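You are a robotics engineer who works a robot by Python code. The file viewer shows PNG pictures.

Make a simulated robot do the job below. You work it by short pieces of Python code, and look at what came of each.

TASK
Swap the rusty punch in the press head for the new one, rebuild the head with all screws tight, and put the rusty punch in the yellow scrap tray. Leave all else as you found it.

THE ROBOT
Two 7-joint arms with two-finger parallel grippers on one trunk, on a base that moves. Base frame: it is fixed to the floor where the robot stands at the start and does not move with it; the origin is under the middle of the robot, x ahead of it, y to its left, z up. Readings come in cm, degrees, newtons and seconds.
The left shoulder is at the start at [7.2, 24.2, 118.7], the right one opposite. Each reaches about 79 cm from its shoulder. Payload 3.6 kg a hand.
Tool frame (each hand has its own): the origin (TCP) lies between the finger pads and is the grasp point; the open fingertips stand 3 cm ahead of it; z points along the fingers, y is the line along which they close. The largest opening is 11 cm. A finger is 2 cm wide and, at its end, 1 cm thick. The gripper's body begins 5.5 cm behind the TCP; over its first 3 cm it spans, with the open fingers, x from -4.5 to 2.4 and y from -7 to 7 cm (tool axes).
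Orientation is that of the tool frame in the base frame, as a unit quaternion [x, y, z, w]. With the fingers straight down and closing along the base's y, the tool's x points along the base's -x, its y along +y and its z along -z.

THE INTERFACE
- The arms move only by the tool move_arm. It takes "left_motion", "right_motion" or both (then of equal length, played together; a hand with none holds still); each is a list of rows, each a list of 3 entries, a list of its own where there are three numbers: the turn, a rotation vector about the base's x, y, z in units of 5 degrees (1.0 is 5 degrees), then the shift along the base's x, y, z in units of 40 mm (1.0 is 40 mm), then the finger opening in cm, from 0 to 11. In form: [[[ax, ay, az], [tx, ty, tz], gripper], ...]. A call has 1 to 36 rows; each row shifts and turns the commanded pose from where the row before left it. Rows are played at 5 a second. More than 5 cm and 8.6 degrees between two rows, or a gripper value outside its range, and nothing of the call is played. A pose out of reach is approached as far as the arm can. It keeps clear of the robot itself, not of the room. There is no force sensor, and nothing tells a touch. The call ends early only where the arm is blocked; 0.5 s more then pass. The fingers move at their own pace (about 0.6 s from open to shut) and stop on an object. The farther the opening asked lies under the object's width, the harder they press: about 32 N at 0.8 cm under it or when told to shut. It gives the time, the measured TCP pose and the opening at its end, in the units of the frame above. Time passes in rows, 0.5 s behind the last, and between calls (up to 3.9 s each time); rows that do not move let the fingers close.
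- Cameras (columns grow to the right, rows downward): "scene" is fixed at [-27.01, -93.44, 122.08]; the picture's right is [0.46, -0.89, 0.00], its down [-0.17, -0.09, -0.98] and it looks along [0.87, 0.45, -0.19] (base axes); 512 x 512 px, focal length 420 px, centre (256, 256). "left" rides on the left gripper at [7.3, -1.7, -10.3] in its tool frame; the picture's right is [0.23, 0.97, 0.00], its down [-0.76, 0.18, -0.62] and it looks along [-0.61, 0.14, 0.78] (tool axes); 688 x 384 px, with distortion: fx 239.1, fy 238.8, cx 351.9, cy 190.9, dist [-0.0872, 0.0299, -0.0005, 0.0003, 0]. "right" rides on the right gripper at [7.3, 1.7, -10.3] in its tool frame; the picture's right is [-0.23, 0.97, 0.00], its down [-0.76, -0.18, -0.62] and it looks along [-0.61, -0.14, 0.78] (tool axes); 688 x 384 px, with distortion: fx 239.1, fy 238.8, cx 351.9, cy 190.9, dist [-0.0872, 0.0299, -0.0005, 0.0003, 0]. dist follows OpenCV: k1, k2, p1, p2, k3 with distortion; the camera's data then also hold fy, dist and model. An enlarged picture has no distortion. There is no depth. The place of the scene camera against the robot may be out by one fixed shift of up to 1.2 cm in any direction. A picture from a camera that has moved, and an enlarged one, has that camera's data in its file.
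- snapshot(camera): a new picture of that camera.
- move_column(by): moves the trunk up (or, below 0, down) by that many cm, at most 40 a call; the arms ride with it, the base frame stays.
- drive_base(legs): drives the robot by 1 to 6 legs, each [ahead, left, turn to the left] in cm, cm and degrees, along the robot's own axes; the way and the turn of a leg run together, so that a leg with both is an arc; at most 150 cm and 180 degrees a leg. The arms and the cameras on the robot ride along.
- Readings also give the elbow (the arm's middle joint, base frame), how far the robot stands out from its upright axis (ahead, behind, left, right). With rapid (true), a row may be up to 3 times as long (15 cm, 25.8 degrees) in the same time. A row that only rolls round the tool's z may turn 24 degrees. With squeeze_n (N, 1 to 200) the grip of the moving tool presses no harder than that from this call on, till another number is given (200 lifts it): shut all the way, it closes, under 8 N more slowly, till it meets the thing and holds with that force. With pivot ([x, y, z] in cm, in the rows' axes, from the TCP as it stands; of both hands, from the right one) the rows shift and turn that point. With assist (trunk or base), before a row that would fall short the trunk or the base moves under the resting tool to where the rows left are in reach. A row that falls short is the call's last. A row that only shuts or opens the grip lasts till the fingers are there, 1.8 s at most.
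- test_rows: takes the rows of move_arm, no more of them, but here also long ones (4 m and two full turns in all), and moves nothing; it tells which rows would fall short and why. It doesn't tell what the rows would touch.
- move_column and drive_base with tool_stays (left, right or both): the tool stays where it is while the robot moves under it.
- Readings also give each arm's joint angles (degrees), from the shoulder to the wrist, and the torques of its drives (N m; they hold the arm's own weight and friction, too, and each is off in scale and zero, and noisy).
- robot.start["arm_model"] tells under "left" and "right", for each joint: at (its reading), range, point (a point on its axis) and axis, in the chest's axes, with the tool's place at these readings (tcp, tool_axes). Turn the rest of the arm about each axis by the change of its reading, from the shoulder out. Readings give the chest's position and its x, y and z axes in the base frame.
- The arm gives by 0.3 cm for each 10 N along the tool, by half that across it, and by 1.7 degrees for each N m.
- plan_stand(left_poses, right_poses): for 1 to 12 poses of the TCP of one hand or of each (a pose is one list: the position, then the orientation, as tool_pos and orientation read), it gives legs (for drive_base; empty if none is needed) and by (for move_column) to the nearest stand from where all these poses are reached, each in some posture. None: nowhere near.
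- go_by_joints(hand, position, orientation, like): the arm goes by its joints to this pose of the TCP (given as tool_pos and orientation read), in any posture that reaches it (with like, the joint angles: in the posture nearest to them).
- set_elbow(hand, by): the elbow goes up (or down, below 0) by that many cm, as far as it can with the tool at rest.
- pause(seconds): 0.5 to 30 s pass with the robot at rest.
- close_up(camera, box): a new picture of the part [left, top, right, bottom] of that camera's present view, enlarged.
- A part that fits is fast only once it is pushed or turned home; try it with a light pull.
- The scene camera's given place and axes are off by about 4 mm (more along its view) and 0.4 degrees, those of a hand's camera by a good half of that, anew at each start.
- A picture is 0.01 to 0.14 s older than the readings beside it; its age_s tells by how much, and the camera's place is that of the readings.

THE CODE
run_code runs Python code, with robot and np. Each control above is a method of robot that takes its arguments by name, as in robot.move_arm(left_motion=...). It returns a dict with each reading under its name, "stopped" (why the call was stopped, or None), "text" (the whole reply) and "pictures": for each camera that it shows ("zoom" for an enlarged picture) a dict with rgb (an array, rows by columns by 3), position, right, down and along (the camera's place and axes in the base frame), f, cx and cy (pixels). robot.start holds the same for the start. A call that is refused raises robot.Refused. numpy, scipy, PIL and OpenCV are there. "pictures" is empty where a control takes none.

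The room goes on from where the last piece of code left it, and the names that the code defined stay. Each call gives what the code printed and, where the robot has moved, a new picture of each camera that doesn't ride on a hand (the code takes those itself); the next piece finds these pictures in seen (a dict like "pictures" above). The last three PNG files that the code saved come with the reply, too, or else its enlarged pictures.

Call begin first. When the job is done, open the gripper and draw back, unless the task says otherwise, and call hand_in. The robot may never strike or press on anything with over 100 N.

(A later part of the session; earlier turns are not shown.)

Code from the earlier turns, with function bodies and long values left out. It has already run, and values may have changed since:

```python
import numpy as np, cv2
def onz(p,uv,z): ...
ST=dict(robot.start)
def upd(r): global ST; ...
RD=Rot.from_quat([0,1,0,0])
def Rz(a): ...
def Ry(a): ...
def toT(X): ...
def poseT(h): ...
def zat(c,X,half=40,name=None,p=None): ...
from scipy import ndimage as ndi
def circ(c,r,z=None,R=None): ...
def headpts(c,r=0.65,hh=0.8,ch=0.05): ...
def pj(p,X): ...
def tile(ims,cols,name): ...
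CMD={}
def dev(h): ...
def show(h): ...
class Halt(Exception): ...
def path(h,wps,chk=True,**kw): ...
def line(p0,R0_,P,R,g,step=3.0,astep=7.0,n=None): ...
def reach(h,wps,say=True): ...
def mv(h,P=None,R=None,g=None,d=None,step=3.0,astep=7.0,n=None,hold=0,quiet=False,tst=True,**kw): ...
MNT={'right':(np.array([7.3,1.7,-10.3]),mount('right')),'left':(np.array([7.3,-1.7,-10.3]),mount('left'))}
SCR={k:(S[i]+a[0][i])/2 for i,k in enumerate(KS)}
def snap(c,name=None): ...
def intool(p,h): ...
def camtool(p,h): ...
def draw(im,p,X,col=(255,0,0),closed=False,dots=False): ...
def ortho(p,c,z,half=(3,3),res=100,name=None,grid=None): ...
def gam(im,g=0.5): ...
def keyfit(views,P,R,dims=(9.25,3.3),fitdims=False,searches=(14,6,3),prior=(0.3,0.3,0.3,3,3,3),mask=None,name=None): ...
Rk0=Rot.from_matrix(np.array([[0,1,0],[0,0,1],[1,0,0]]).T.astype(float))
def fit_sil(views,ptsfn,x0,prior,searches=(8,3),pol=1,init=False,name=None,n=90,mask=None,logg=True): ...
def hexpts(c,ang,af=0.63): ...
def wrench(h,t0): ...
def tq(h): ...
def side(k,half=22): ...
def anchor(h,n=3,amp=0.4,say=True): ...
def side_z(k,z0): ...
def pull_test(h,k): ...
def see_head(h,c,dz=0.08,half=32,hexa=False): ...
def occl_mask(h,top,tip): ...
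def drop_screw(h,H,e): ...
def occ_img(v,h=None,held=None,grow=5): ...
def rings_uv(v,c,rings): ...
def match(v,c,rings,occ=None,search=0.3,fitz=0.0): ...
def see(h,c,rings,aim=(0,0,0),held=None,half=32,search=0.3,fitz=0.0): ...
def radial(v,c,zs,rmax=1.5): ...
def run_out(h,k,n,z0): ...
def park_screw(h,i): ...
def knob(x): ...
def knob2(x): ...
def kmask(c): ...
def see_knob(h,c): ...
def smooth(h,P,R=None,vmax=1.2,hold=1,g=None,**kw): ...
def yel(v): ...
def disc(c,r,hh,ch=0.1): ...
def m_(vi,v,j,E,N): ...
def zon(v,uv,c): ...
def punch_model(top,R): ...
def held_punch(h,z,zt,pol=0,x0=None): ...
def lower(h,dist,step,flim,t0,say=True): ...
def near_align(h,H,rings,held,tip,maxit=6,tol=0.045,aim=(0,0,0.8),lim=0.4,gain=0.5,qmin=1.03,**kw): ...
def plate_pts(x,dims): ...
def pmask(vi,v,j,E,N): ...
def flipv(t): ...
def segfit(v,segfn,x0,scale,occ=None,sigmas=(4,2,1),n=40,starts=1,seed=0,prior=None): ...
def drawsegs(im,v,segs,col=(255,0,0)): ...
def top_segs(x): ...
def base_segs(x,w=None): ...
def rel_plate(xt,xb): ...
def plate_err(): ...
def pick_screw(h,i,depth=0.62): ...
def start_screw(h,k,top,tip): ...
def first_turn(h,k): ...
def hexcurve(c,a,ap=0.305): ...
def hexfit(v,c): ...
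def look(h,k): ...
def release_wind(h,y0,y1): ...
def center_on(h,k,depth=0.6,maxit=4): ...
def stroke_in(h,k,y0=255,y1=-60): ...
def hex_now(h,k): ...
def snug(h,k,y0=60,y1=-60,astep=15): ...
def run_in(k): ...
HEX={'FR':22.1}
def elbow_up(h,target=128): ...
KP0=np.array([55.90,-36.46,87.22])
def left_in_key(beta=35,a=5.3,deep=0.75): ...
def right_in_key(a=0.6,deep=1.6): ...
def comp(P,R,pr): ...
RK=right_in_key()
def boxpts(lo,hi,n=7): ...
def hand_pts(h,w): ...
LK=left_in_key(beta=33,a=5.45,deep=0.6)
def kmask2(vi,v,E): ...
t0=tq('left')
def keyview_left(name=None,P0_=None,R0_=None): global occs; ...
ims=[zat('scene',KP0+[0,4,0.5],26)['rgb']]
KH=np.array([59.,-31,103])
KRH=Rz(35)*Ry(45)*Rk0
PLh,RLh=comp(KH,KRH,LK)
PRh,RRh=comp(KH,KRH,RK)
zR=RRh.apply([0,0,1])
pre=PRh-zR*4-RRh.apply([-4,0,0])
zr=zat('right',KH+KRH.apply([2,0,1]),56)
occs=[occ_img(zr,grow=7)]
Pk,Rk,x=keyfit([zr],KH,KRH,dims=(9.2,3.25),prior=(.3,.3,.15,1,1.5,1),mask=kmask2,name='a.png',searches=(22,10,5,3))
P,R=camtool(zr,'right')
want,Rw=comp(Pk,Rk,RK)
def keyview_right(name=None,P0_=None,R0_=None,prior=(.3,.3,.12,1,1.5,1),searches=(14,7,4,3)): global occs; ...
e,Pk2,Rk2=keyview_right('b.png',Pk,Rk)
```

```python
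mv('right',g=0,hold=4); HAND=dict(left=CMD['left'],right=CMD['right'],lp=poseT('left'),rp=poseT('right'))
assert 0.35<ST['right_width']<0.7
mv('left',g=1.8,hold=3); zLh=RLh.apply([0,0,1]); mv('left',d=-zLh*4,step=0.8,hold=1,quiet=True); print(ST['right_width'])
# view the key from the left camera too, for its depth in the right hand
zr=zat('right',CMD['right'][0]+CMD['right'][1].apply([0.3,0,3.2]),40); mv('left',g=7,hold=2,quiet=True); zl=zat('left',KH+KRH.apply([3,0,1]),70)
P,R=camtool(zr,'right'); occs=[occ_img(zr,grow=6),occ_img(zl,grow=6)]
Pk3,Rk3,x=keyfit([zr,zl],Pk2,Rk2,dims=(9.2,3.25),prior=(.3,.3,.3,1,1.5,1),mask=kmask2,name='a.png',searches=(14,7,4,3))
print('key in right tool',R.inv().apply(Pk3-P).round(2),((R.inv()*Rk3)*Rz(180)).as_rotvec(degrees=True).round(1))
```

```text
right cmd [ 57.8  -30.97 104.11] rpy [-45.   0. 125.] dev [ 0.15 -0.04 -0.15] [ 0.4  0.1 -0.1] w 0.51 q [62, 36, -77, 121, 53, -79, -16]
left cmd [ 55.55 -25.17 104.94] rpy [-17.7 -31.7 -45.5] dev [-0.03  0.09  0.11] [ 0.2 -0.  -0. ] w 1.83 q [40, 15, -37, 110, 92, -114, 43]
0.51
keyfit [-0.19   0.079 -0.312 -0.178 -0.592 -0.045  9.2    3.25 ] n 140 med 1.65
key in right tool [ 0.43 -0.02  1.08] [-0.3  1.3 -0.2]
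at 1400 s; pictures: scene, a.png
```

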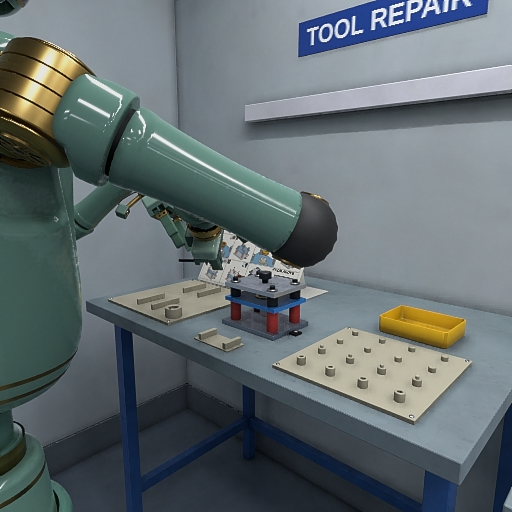

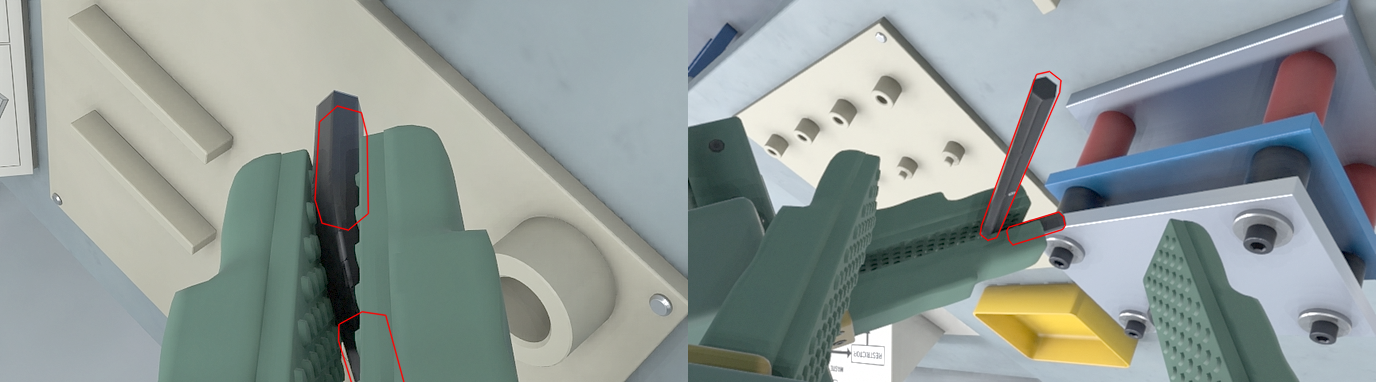

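```python
mv('left',d=-zLh*4+[0,0,2],step=1.5,quiet=True); mv('left',[50,-2,112],Rz(-20)*RD,quiet=True); mv('left',[50,3,112],RD,g=5.2,quiet=True)
smooth('right',[54,-36,108],Rz(125)*RD,vmax=1.5); show('right')
def rebase(fn):
    r=upd(fn()); print(r['text'].split('clock')[0],ST['robot x, y, heading'],ST['stands out'],toT(ST['chest position']))
    for h in ('left','right'): CMD[h]=poseT(h); anchor(h)
rebase(lambda:robot.drive_base(legs=[[12,0,0]])); mv('left',R=RD,quiet=True)
mv('right',[66,-40,107],Rz(132)*RD,hold=1); elbow_up('right',130); anchor('right',2); mv('right',[66,-40,107],Rz(132)*RD,hold=1,tst=False)
P=CMD['right'][0]; zs=zat('scene',P+CMD['right'][1].apply([-3.5,0,2.5]),30,'a.png'); zr=zat('right',P+CMD['right'][1].apply([0.6,0,4]),32,'b.png')
```

```text
right cmd [ 54. -36. 108.] rpy [  0.   0. 125.] dev [ 0.24 -0.08 -0.02] [-0.1  0.1  0. ] w 0.51 q [89, 29, -87, 107, 123, -112, -10]
 [16.4, -32.0, -14.5] [48.3, 30.2, 58.5, 42.6] [ 26.67602829 -26.89810987 128.78      ]
anchor left [-0.13 -0.01  0.03] [-0.03 -0.09  0.04] sd [0.07 0.05 0.06]
anchor right [-0.05  0.05  0.04] [-0.02  0.11  0.  ] sd [0.07 0.05 0.05]
right cmd [ 66. -40. 107.] rpy [  0.   0. 132.] dev [-0.   -0.15  0.03] [-0.1  0.1 -0.1] w 0.51 q [86, 36, -85, 110, 121, -113, -21]
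 [ 56. -67. 130.]
dev [-0.   -0.16  0.03] [-0.1  0.1 -0.2]
anchor right [ 0.02 -0.06  0.01] [-0.03  0.14 -0.18] sd [0.07 0.07 0.08]
right cmd [ 66. -40. 107.] rpy [  0.   0. 132.] dev [-0.02 -0.1   0.03] [-0.1  0.1 -0.2] w 0.51 q [98, 36, -100, 110, 120, -98, -27]
at 1422 s; pictures: scene, a.png, b.png
```

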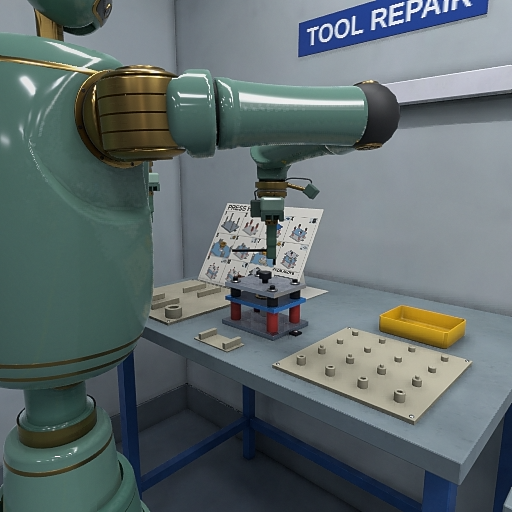

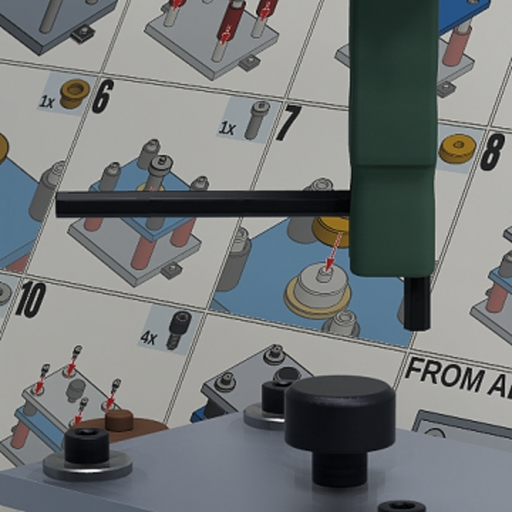

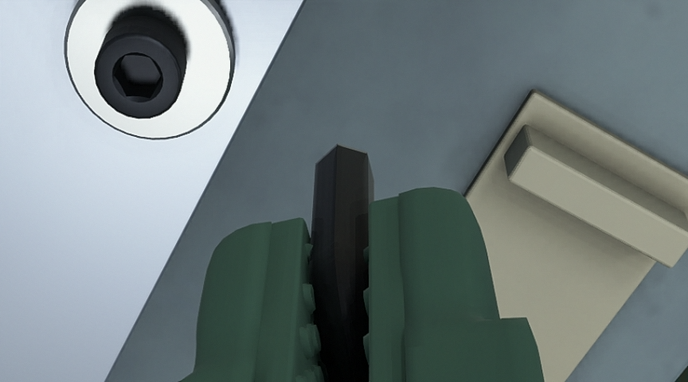

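```python
t=dict(zr); t.pop('_R'); t=intool(t,'right')
vs=np.array([onz(t,uv,4.52) for uv in ((338,145),(316,163),(367,153))]); print(vs.round(3))
KT=np.array([np.mean([vs[0,0]-0.346,vs[1,0]-0.173,vs[2,0]-0.173]),vs[:,1].mean(),4.52]); print(KT)
ims=[]; HEXM={}
def above(k,yaw):
    R=Rz(yaw)*RD; c=SCR[k]; P=c+[0,0,18.3]-R.apply(MNT['right'][0])+R.apply([2.0,0,0]); return P,R
for k in ('FR','BR','BL','FL'):
    P,R=above(k,132); mv('right',P,R,hold=1,quiet=True); z=zat('right',SCR[k],32)
    X,q,im=match(z,SCR[k],[(0.647,-0.05),(0.36,0)],occ_img(z),search=0.35); a,_,cc=hexfit(z,X); HEXM[k]=a; print(k,round(a,1),HEX[k],np.array(q),(cc-X).round(3))
    o_=gam(ortho(z,X,97.0,(0.8,0.8),200),0.45); hp_=hexpts(cc,a,0.61); cv2.polylines(o_,[np.c_[(X[1]+0.8-hp_[:,1])*200,(X[0]+0.8-hp_[:,0])*200].round().astype(np.int32)],True,(0,255,0),1); ims.append(o_)
tile(ims,4,'a.png')
```

```text
[[ 0.976 -0.008  4.52 ]
 [ 0.828 -0.299  4.52 ]
 [ 0.812  0.285  4.52 ]]
[ 0.64130398 -0.00733956  4.52      ]
FR 23.2 22.1 [1.89 1.47] [-0.024 -0.015  0.   ]
BR 19.2 19.09408926247272 [2.29 1.24] [ 0.032 -0.032  0.   ]
BL 16.8 12.866864706491715 [2.18 1.32] [ 0.032 -0.047  0.   ]
FL 6.3 5.343999930045696 [1.96 1.71] [-0.008 -0.017  0.   ]
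at 1426 s; pictures: scene, a.png
```

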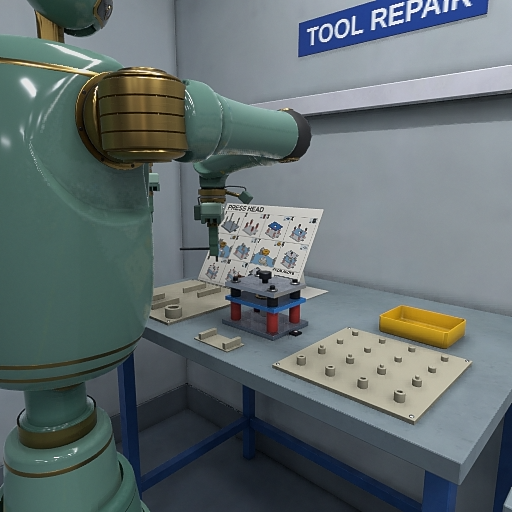

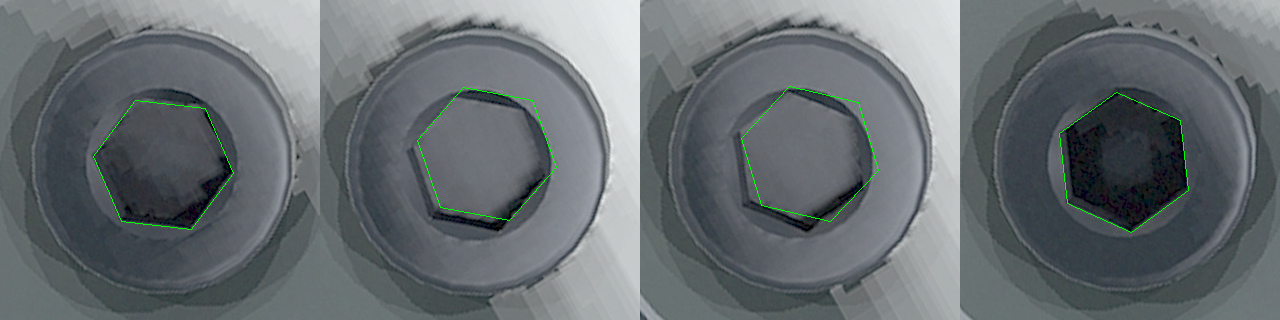

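```python
def hexharm(z,X):
    o_=ortho(z,X,X[2],(0.5,0.5),200).astype(float).mean(2); g=np.log(o_+10)
    du=-ndi.gaussian_filter(g,2,order=(1,0)); dv=-ndi.gaussian_filter(g,2,order=(0,1)); yy,xx=np.mgrid[:200,:200]; r=np.hypot(yy-99.5,xx-99.5)/200
    w=(du**2+dv**2)*(r<0.335)*(r>0.15); s=(w*np.exp(6j*np.arctan2(dv,du))).sum()
    return (np.degrees(np.angle(s))/6-30)%60,abs(s)/w.sum()
def hex_above(k,yaw=132):
    P,R=above(k,yaw); p=CMD['right'][0]; mv('right',[p[0],p[1],max(p[2],105)],quiet=True); mv('right',P,R,hold=1,quiet=True); z=zat('right',SCR[k],32)
    X,q,im=match(z,SCR[k],[(0.647,-0.05),(0.36,0)],occ_img(z),search=0.35); a,s=hexharm(z,X); print(k,'hex',round(a,1),'strength',round(s,2)); 
    o_=gam(ortho(z,X,97.0,(0.8,0.8),200),0.45); hp_=hexpts(X,a,0.75); cv2.polylines(o_,[np.c_[(X[1]+0.8-hp_[:,1])*200,(X[0]+0.8-hp_[:,0])*200].round().astype(np.int32)],True,(0,255,0),1)
    return a,o_
ims=[]
for k in ('FL','BL','BR','FR'): HEXM[k],im=hex_above(k); ims.append(im)
tile(ims,4,'b.png')
heldK=[np.vstack([circ([KT[0],KT[1],zz],0.36) for zz in (1,KT[2])])]
def head_vs_key(k):
    z=zat('right',SCR[k]+[0,0,0.3],32); occ=occ_img(z,'right',heldK,grow=5)
    def mask(vi,v,j,E,N): return np.array([not occ[int(b),int(a)] for a,b in E],bool)
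    x,q,ims=fit_sil([z],lambda x:headpts(x,0.647,0.796),SCR[k],[.3,.3,.03],searches=(18,8,4,3),mask=mask,n=140)
    P,R=camtool(z,'right'); e=R.inv().apply(x-P)-KT; return e,q,ims[0]
k='FR'; Rk_=Rz(HEXM[k]+120)*RD
mv('right',SCR[k]+[0,0,3]-Rk_.apply(KT),Rk_,quiet=True); mv('right',SCR[k]+[0,0,1.0]-Rk_.apply(KT),step=0.7,hold=1)
e,q,im=head_vs_key(k); print(e.round(3),q); ims=[im]
mv('right',d=Rk_.apply(e*[0.7,0.7,1]-[0,0,0.25]),step=0.3,hold=1,tst=False); e,q,im=head_vs_key(k); print(e.round(3),q); ims+=[im,side(k,14)['rgb']]; tile(ims,2,'a.png')
```

```text
FL hex 6.0 strength 0.74
BL hex 8.4 strength 0.73
BR hex 18.4 strength 0.67
FR hex 23.3 strength 0.43
right cmd [ 68.22 -37.73 102.51] rpy [  0.    0.  143.3] dev [-0.06  0.04  0.09] [ 0.  0. -0.] w 0.51 q [90, 30, -98, 102, 114, -97, -40]
[0.12  0.083 1.066] (94, 0.57)
right cmd [ 68.25 -37.83 101.69] rpy [  0.    0.  143.3] dev [-0.02  0.03  0.04] [ 0.   0.1 -0.1] w 0.51 q [89, 30, -98, 102, 113, -97, -41]
[-0.031 -0.036  0.278] (98, 0.62)
at 1435 s; pictures: scene, b.png, a.png
```

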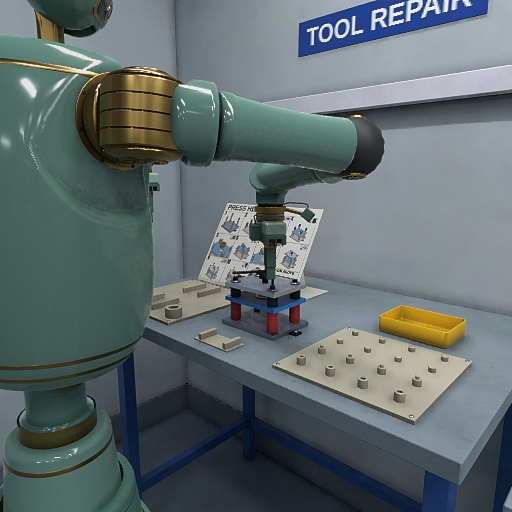

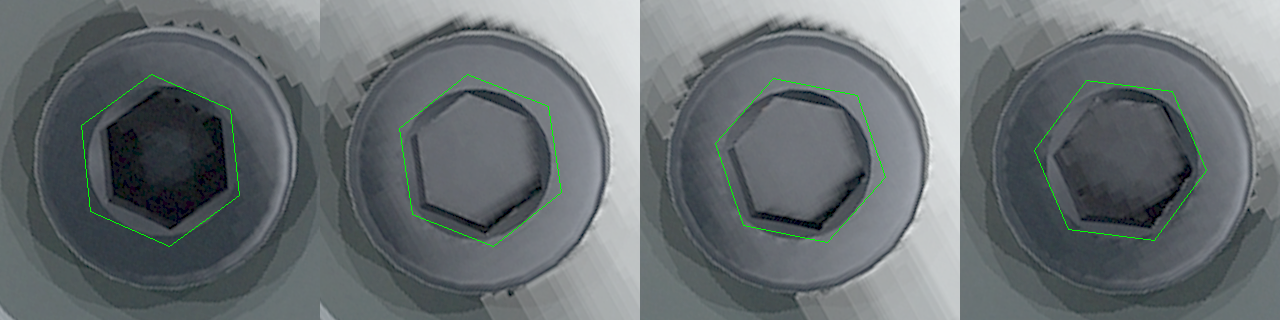

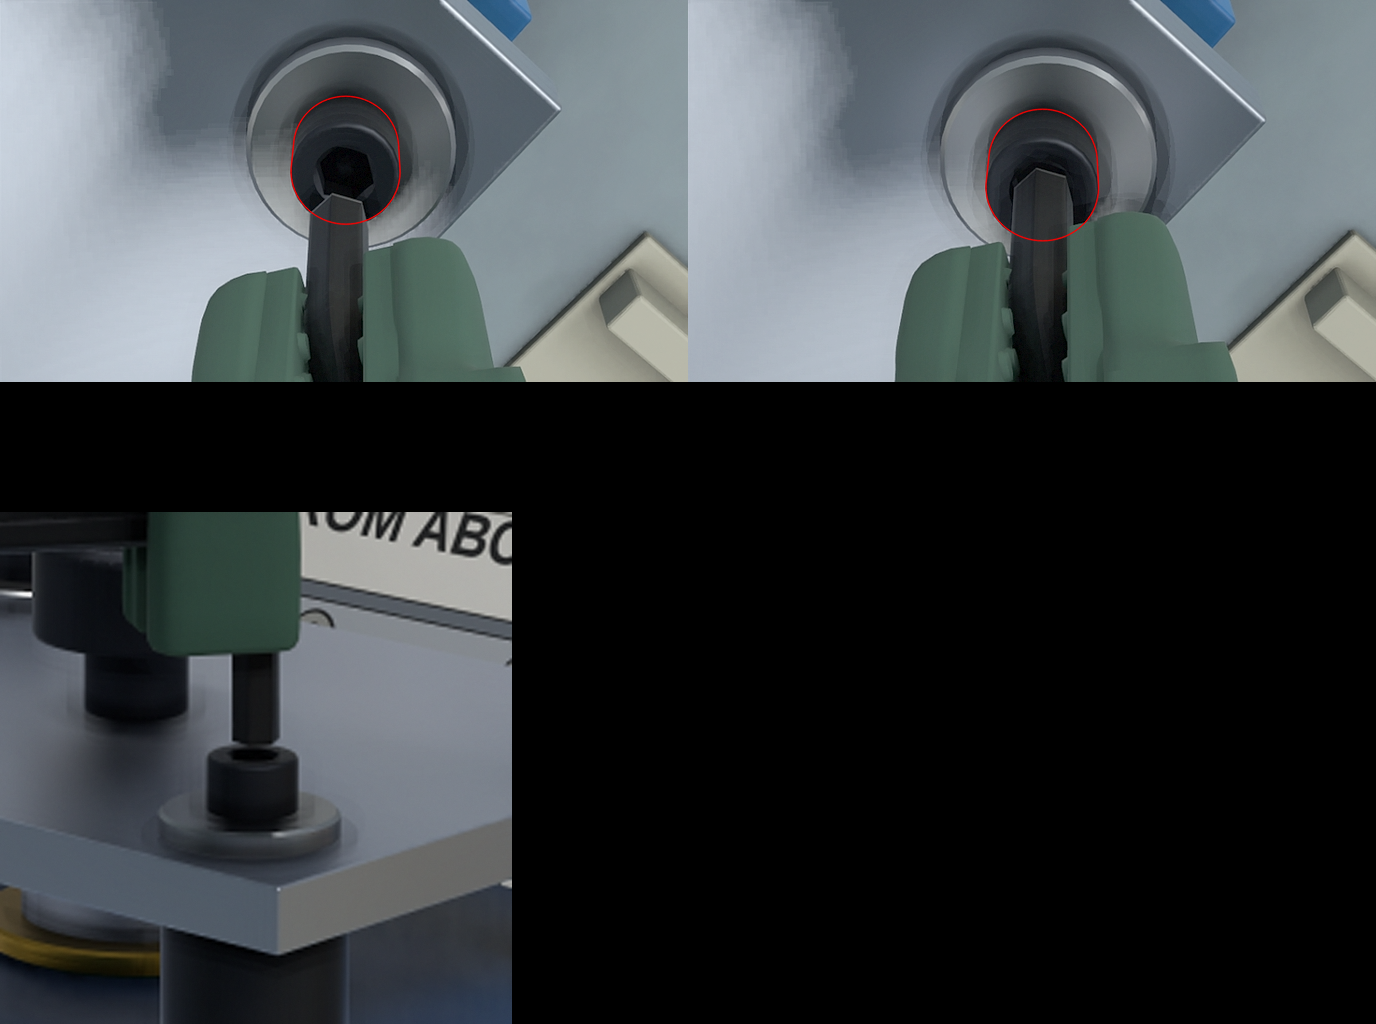

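```python
def fingertip_z(k):
    """height of the key tip from the fingertip's lower edge in the scene picture"""
    v=zat('scene',SCR[k]+[0,0,0.7],16); c=cv2.blur(v['rgb'],(3,3)).astype(float); m=(c[...,1]>1.3*c[...,0])&(c[...,1]>1.08*c[...,2])&(c[...,1]>22)
    m=cv2.morphologyEx(m.astype(np.uint8),cv2.MORPH_OPEN,np.ones((5,5),np.uint8)); u0=pj(v,SCR[k])[0]; x0=int(u0[0]-55)
    ys=[np.nonzero(m[:int(u0[1]),x])[0].max() for x in range(x0,x0+45) if m[:int(u0[1]),x].any()]
    sc=v['f']/((SCR[k]-v['position'])@v['along']); return (u0[1]-np.median(ys))/sc/0.98,v
f0,v=fingertip_z(k); print(f0); FOFF=f0-0.25
t0=tq('right'); ims=[]
mv('right',d=Rk_.apply(e*[0.5,0.5,0]),n=2,hold=1,quiet=True,tst=False)
for i in range(5):
    e,q,im=head_vs_key(k); f,v=fingertip_z(k); w=wrench('right',t0); print('cmd z',CMD['right'][0][2].round(2),'e',e.round(3),q,'tip',round(f-FOFF,2),w,ST['right_width']); ims.append(v['rgb'][100:420,130:380])
    if w[2]<-5 or i==4: break
    mv('right',d=[0,0,-0.15],hold=1,quiet=True,tst=False)
tile(ims,5,'a.png'); tile([im],1,'b.png')
```

```text
1.5861912482079172
cmd z 101.69 e [-0.032  0.014  0.114] (94, 0.52) tip 0.24 [ 1.9   2.7  -1.   -0.51  0.4   0.04] 0.51
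cmd z 101.54 e [-0.035 -0.003  0.086] (94, 0.57) tip 0.09 [ 2.7   0.7  -0.4  -0.08  0.59  0.11] 0.51
cmd z 101.39 e [-0.09   0.032  0.035] (85, 0.59) tip 0.05 [-0.    1.6  -2.9  -0.25  0.02  0.03] 0.51
cmd z 101.24 e [-0.048  0.063 -0.046] (86, 0.53) tip 0.03 [ 1.2   4.4  -6.   -0.48  0.4   0.03] 0.51
at 1438 s; pictures: scene, a.png, b.png
```

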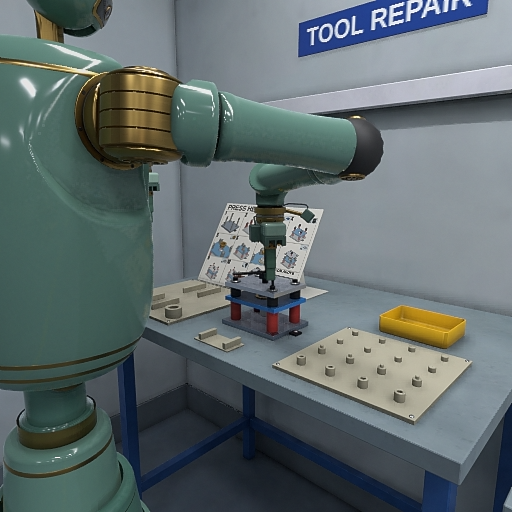

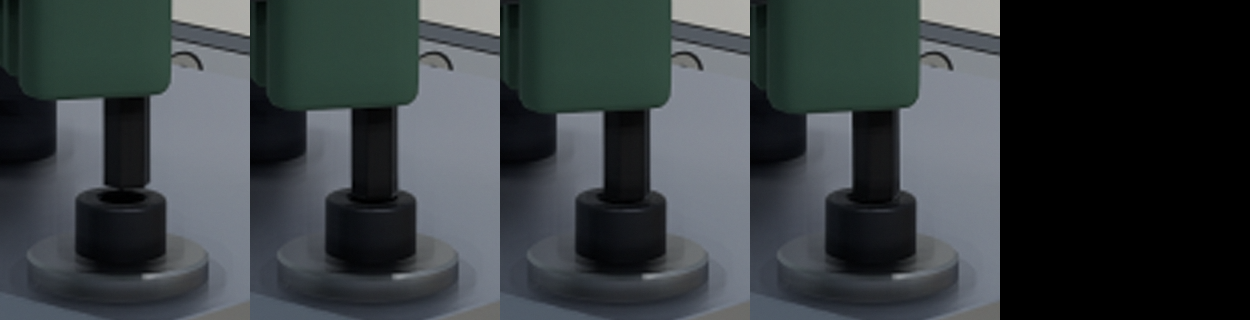

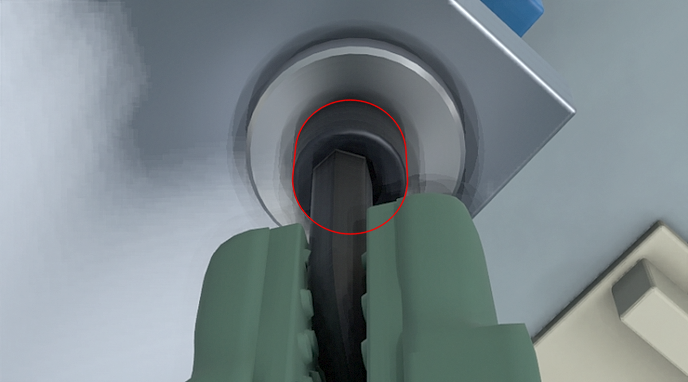

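```python
FOFF+=0.04; KT[0]+=0.03
def key_state(k):
    e,q,im=head_vs_key(k); f,v=fingertip_z(k); gap=f-FOFF
    ray_=np.array([-0.45,-0.115,1.]); e=e+ray_*(gap-e[2]); return e,q,im,v
def seek(k,t0,n=10,press=0.1):
    ims=[]
    for i in range(n):
        e,q,im,v=key_state(k); w=wrench('right',t0); ims.append(v['rgb'][100:420,130:380]); R=CMD['right'][1]
        print('cmd z',CMD['right'][0][2].round(2),'e',e.round(3),q,w[:3],ST['right_width'])
        if e[2]<-0.12: return True,ims,im
        if np.hypot(*e[:2])>0.3: raise Halt('off')
        fz=-w[2]; dz=0.0
        if e[2]>0.06: dz=min(e[2],0.12) if np.hypot(*e[:2])<0.08 else 0
        elif fz>4: dz=-0.07
        elif fz<2: dz=0.06
        mv('right',d=R.apply([0.6*e[0],0.6*e[1],dz]),n=2,hold=1,quiet=True,tst=False)
    return False,ims,im
mv('right',d=[0,0,0.12],hold=1,quiet=True,tst=False)
ok,ims,im=seek(k,t0,8); print(ok); tile(ims,4,'a.png'); tile([im],1,'b.png')
```

```text
cmd z 101.36 e [-0.098  0.076  0.007] (83, 0.6) [ 2.2  1.8 -4.7] 0.51
cmd z 101.43 e [-0.004  0.028 -0.065] (90, 0.54) [ 4.3  2.7 -1.1] 0.51
cmd z 101.37 e [-0.018  0.033 -0.065] (90, 0.54) [ 3.7  3.5 -2.6] 0.51
cmd z 101.37 e [-0.012 -0.001 -0.108] (93, 0.57) [ 4.   2.  -1.5] 0.51
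cmd z 101.31 e [ 0.017 -0.009 -0.267] (86, 0.52) [-0.   1.2  0.5] 0.51
True
at 1441 s; pictures: scene, a.png, b.png
```

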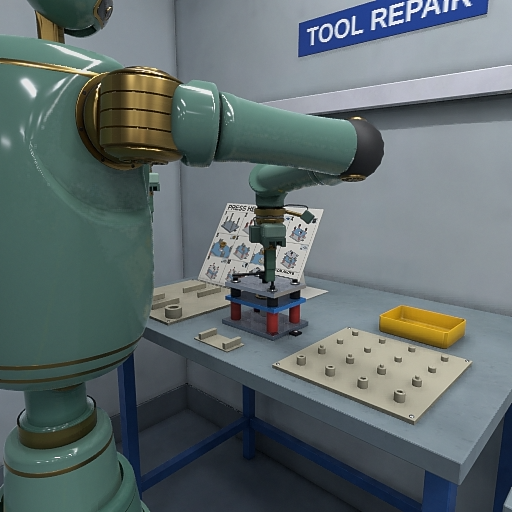

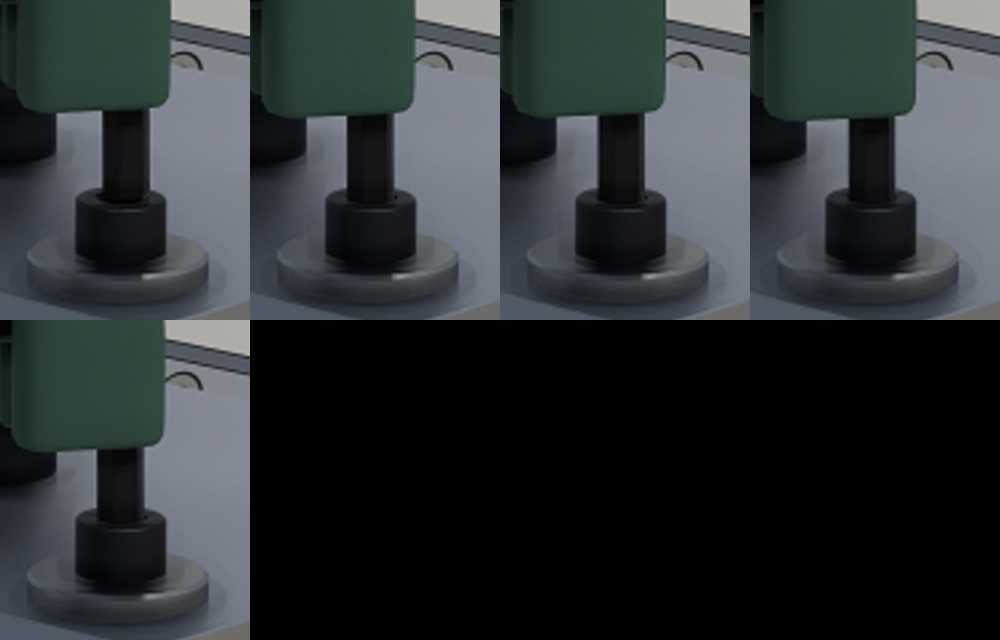

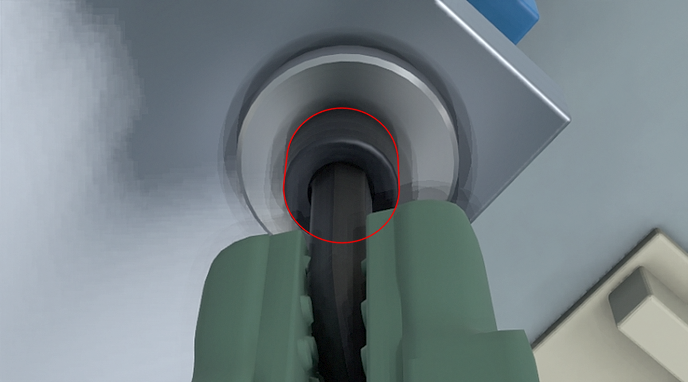

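```python
def seat(k,t0):
    for i in range(6):
        mv('right',d=[0,0,-0.1],hold=1,quiet=True,tst=False); f,v=fingertip_z(k); w=wrench('right',t0); print(' depth',round(f-FOFF,2),w[:3])
        if w[2]<-3: break
    return f-FOFF
def turn_key(da,n=1,hold=1):
    p,R=CMD['right']; ax=p+R.apply(KT*[1,1,0]); w=[]
    for i in range(n):
        Q=Rz(da*(i+1)/n); w.append((ax+Q.apply(p-ax),Q*R,0))
    path('right',w+[w[-1]]*hold,chk=False)
def yaw_of(R): return (R*RD.inv()).as_euler('xyz',degrees=True)[2]
def tighten(k,t0,amax=60,step=3,tmax=0.5,wmax=0.64):
    y0=yaw_of(CMD['right'][1]); tot=0
    while tot<amax:
        turn_key(-step); tot+=step; w=wrench('right',t0); t=tq('right')[6]
        print(' turned',tot,'t7',t,'w',ST['right_width'],'yaw dev',dev('right')[1][2].round(1),w[:3])
        if t>tmax or ST['right_width']>wmax or np.linalg.norm(w[:3])>25: break
    return tot
d=seat(k,t0); assert d<-0.3
tot=tighten(k,t0,amax=30); tile([zat('scene',SCR[k]+[0,0,0.7],22)['rgb'],gam(zat('right',SCR[k]+[0,0,1],32)['rgb'],0.6)],2,'a.png')
```

```text
depth -0.31 [ 2.7  3.3 -0.5]
 depth -0.38 [ 3.2  3.1 -0.9]
 depth -0.43 [ 2.6  0.6 -0.8]
 depth -0.51 [-1.5  1.6 -1.6]
 depth -0.51 [ 0.5  0.8 -3.1]
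 turned 3 t7 0.05 w 0.51 yaw dev 0.2 [ 3.6  3.5 -6.7]
 turned 6 t7 0.26 w 0.56 yaw dev 0.7 [ 1.8  5.6 -7. ]
 turned 9 t7 0.27 w 0.56 yaw dev 0.8 [-2.   2.5 -3.5]
 turned 12 t7 0.22 w 0.56 yaw dev 0.5 [ 1.5  3.1 -6.5]
 turned 15 t7 0.26 w 0.56 yaw dev 0.8 [ 2.9  4.2 -7.6]
 turned 18 t7 0.24 w 0.56 yaw dev 0.6 [ 1.1  2.5 -6.8]
 turned 21 t7 0.32 w 0.56 yaw dev 0.8 [ 0.9  2.8 -6.5]
 turned 24 t7 0.3 w 0.56 yaw dev 0.7 [ 1.5  2.6 -6.3]
 turned 27 t7 0.34 w 0.56 yaw dev 0.5 [ 1.5  2.5 -5.8]
 turned 30 t7 0.25 w 0.56 yaw dev 0.9 [ 2.   0.6 -6.6]
at 1449 s; pictures: scene, a.png
```

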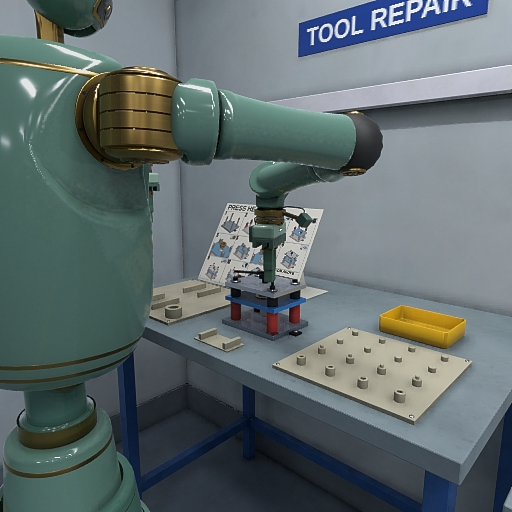

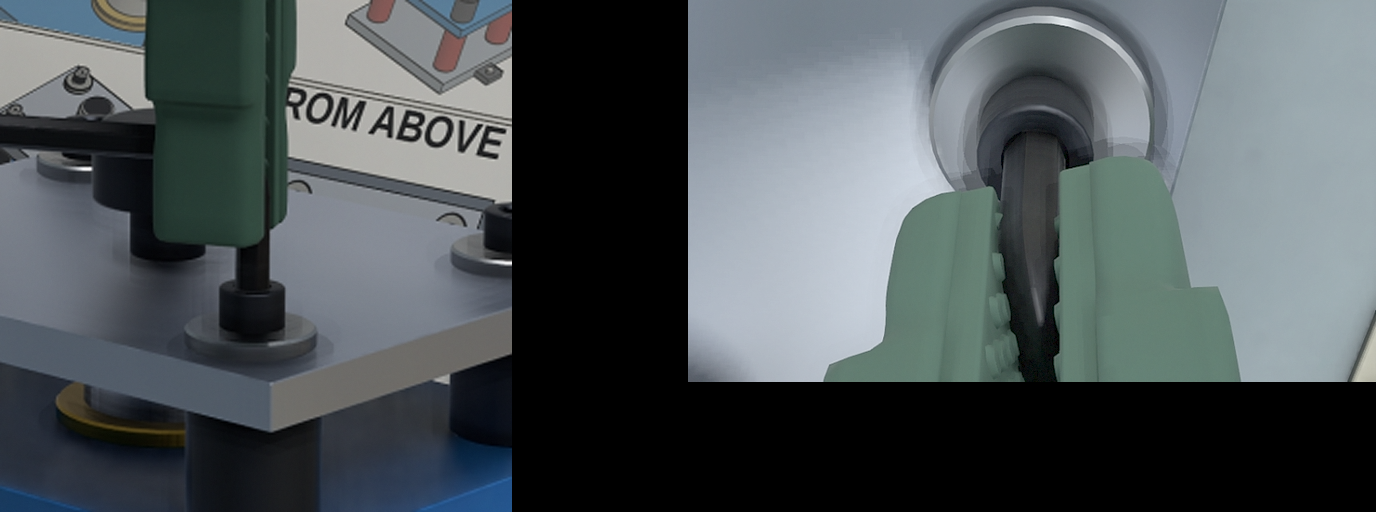

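```python
tot+=tighten(k,t0,amax=45); print(tot); zs_,q,im=side_z(k,97.08); print(zs_,q)
tile([zat('scene',SCR[k]+[0,0,0.7],22)['rgb'],gam(zat('right',SCR[k]+[0,0,1],32)['rgb'],0.6)],2,'a.png')
```

```text
turned 3 t7 0.37 w 0.56 yaw dev 0.9 [ 2.1  2.1 -6. ]
 turned 6 t7 0.28 w 0.56 yaw dev 0.9 [ 1.6  2.3 -6.3]
 turned 9 t7 0.34 w 0.56 yaw dev 0.9 [ 3.   2.5 -7. ]
 turned 12 t7 0.38 w 0.56 yaw dev 0.8 [ 2.4  3.5 -6. ]
 turned 15 t7 0.38 w 0.56 yaw dev 0.8 [-1.3 -0.5 -5.9]
 turned 18 t7 0.42 w 0.56 yaw dev 0.9 [ 0.3  2.  -5.9]
 turned 21 t7 0.36 w 0.56 yaw dev 0.9 [ 0.6  1.4 -6. ]
 turned 24 t7 0.34 w 0.56 yaw dev 1.0 [ 2.4  3.4 -7.2]
 turned 27 t7 0.34 w 0.57 yaw dev 1.0 [ 3.9  3.  -7.3]
 turned 30 t7 0.44 w 0.57 yaw dev 1.0 [ 1.5  3.2 -3.8]
 turned 33 t7 0.47 w 0.57 yaw dev 1.1 [ 0.   2.3 -5.5]
 turned 36 t7 0.44 w 0.57 yaw dev 0.9 [ 3.   0.9 -6.8]
 turned 39 t7 0.64 w 0.55 yaw dev 1.4 [ 2.3  1.5 -4. ]
69
97.09900998558565 (59, 0.61)
at 1456 s; pictures: scene, a.png
```

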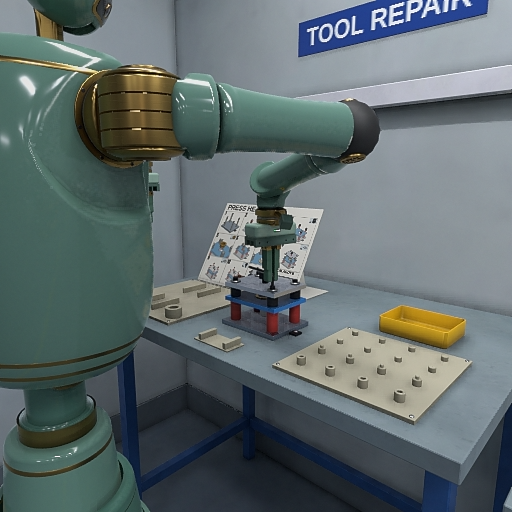

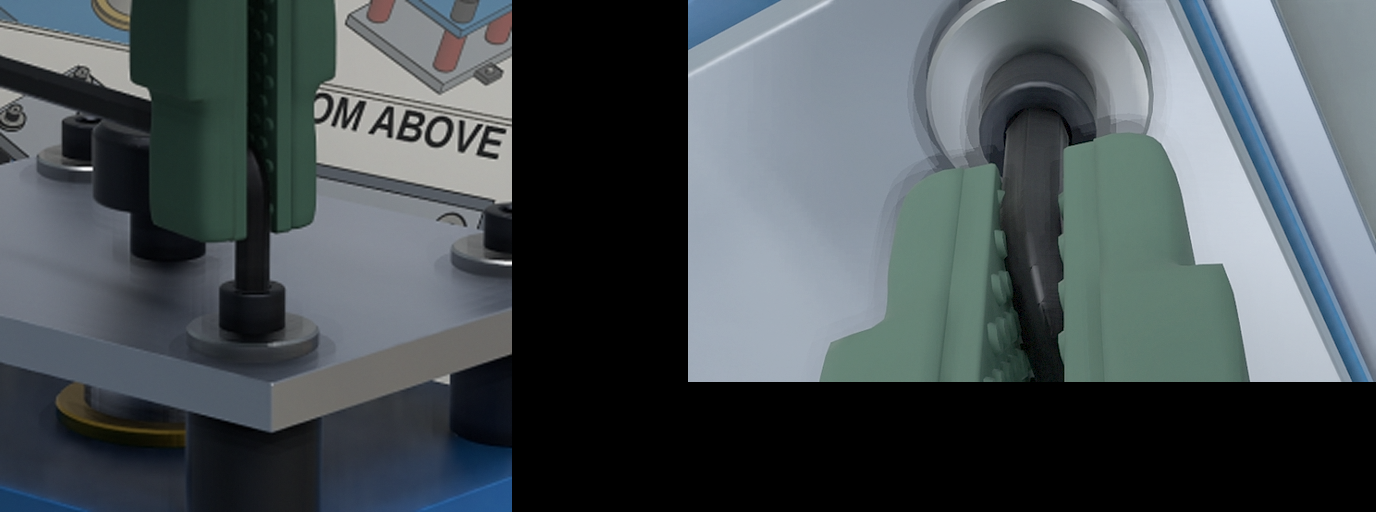

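```python
tighten(k,t0,amax=2,step=2,tmax=0.6)
def unload_lift(k,t0):
    for i in range(8):
        turn_key(1.5); t=tq('right')[6]; print(' back t7',t,ST['right_width'],dev('right')[1][2].round(1))
        if t<0.1 and dev('right')[1][2]<0.5: break
    for i in range(3):
        mv('right',d=[0,0,0.3],hold=1,quiet=True,tst=False); w=wrench('right',t0); print(' up',w[:3])
        if w[2]>8: raise Halt('stuck')
    mv('right',d=[0,0,2.5],step=0.8,hold=1,quiet=True,tst=False)
def key_tip_check():
    zr=zat('right',CMD['right'][0]+CMD['right'][1].apply([0.6,0,4]),32); t=dict(zr); t.pop('_R'); t=intool(t,'right'); im=gam(zr['rgb'],0.6)
    draw(im,t,hexpts(KT,0,0.6),(255,0,0),True); return im
unload_lift(k,t0); tile([key_tip_check()],1,'a.png'); show('right')
```

```text
turned 2 t7 0.73 w 0.6 yaw dev 1.5 [ 2.8  1.3 -7.2]
 back t7 0.54 0.59 1.1
 back t7 0.34 0.53 0.7
 back t7 0.14 0.52 0.6
 back t7 0.04 0.54 0.1
 up [ 0.   3.6 -0.2]
 up [0.1 1.3 6.4]
 up [-0.5  1.3  7.9]
right cmd [ 68.81 -37.56 104.21] rpy [ 0.   0.  78.3] dev [-0.07  0.07  0.01] [-0.2 -0.1  0.1] w 0.54 q [98, 28, -106, 101, 118, -91, 21]
at 1461 s; pictures: scene, a.png
```

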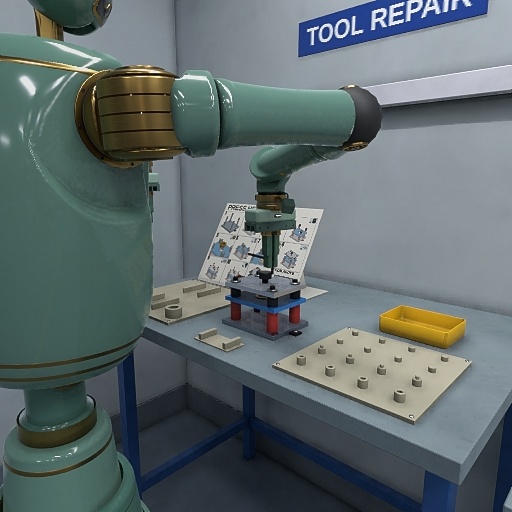

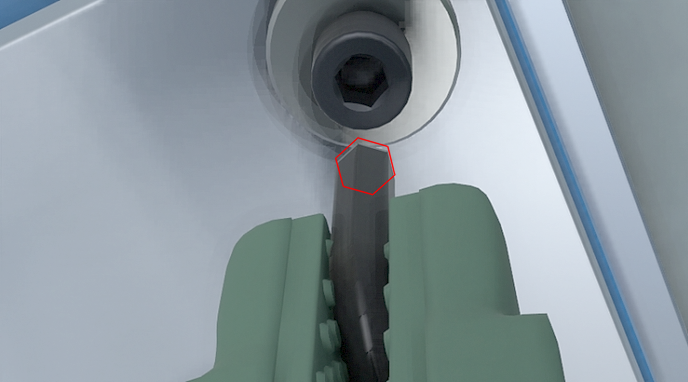

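```python
def key_side(name=None):
    mv('right',[66,-40,107],Rz(132)*RD,hold=1,quiet=True); P,R=CMD['right']
    v=zat('scene',P+R.apply([-3.5,0,2.5]),30); c=cv2.blur(v['rgb'],(3,3)).astype(float)
    gm=((c[...,1]>1.3*c[...,0])&(c[...,1]>1.08*c[...,2])&(c[...,1]>22)).astype(np.uint8); gm=cv2.morphologyEx(gm,cv2.MORPH_OPEN,np.ones((7,7),np.uint8))
    dk=cv2.morphologyEx(((c.max(2)<55)&(gm==0)).astype(np.uint8),cv2.MORPH_OPEN,np.ones((7,7),np.uint8))
    sc=v['f']/((P-v['position'])@v['along']); fb=np.nonzero(gm[:330,330:].any(1))[0].max(); xs=np.nonzero(gm[fb-25])[0]; xs=xs[xs>300]; fx=(xs.min()+xs.max())/2
    sub=dk[fb+8:fb+85,int(fx)-15:int(fx)+60]; rows=np.nonzero(sub.sum(1)>12)[0]; tb=fb+8+rows.max(); kx=np.nonzero(dk[tb-12,int(fx)-15:int(fx)+60])[0].mean()+int(fx)-15
    ly=[np.nonzero(dk[fb-130:fb-20,x])[0].mean()+fb-130 for x in (int(fx)-290,int(fx)-60)]
    out=np.array([(kx-fx)/sc,(tb-fb)/sc,np.degrees(np.arctan2(ly[0]-ly[1],230))]); print('side: tip x, tip below finger, pitch',out.round(2))
    return out,v['rgb']
m1,im=key_side(); tile([im,zs['rgb'],key_tip_check()],2,'a.png')
a,im=hex_above('FR'); tile([im],1,'b.png')
```

```text
side: tip x, tip below finger, pitch [0.59 1.31 0.75]
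FR hex 23.1 strength 0.51
at 1465 s; pictures: scene, a.png, b.png
```

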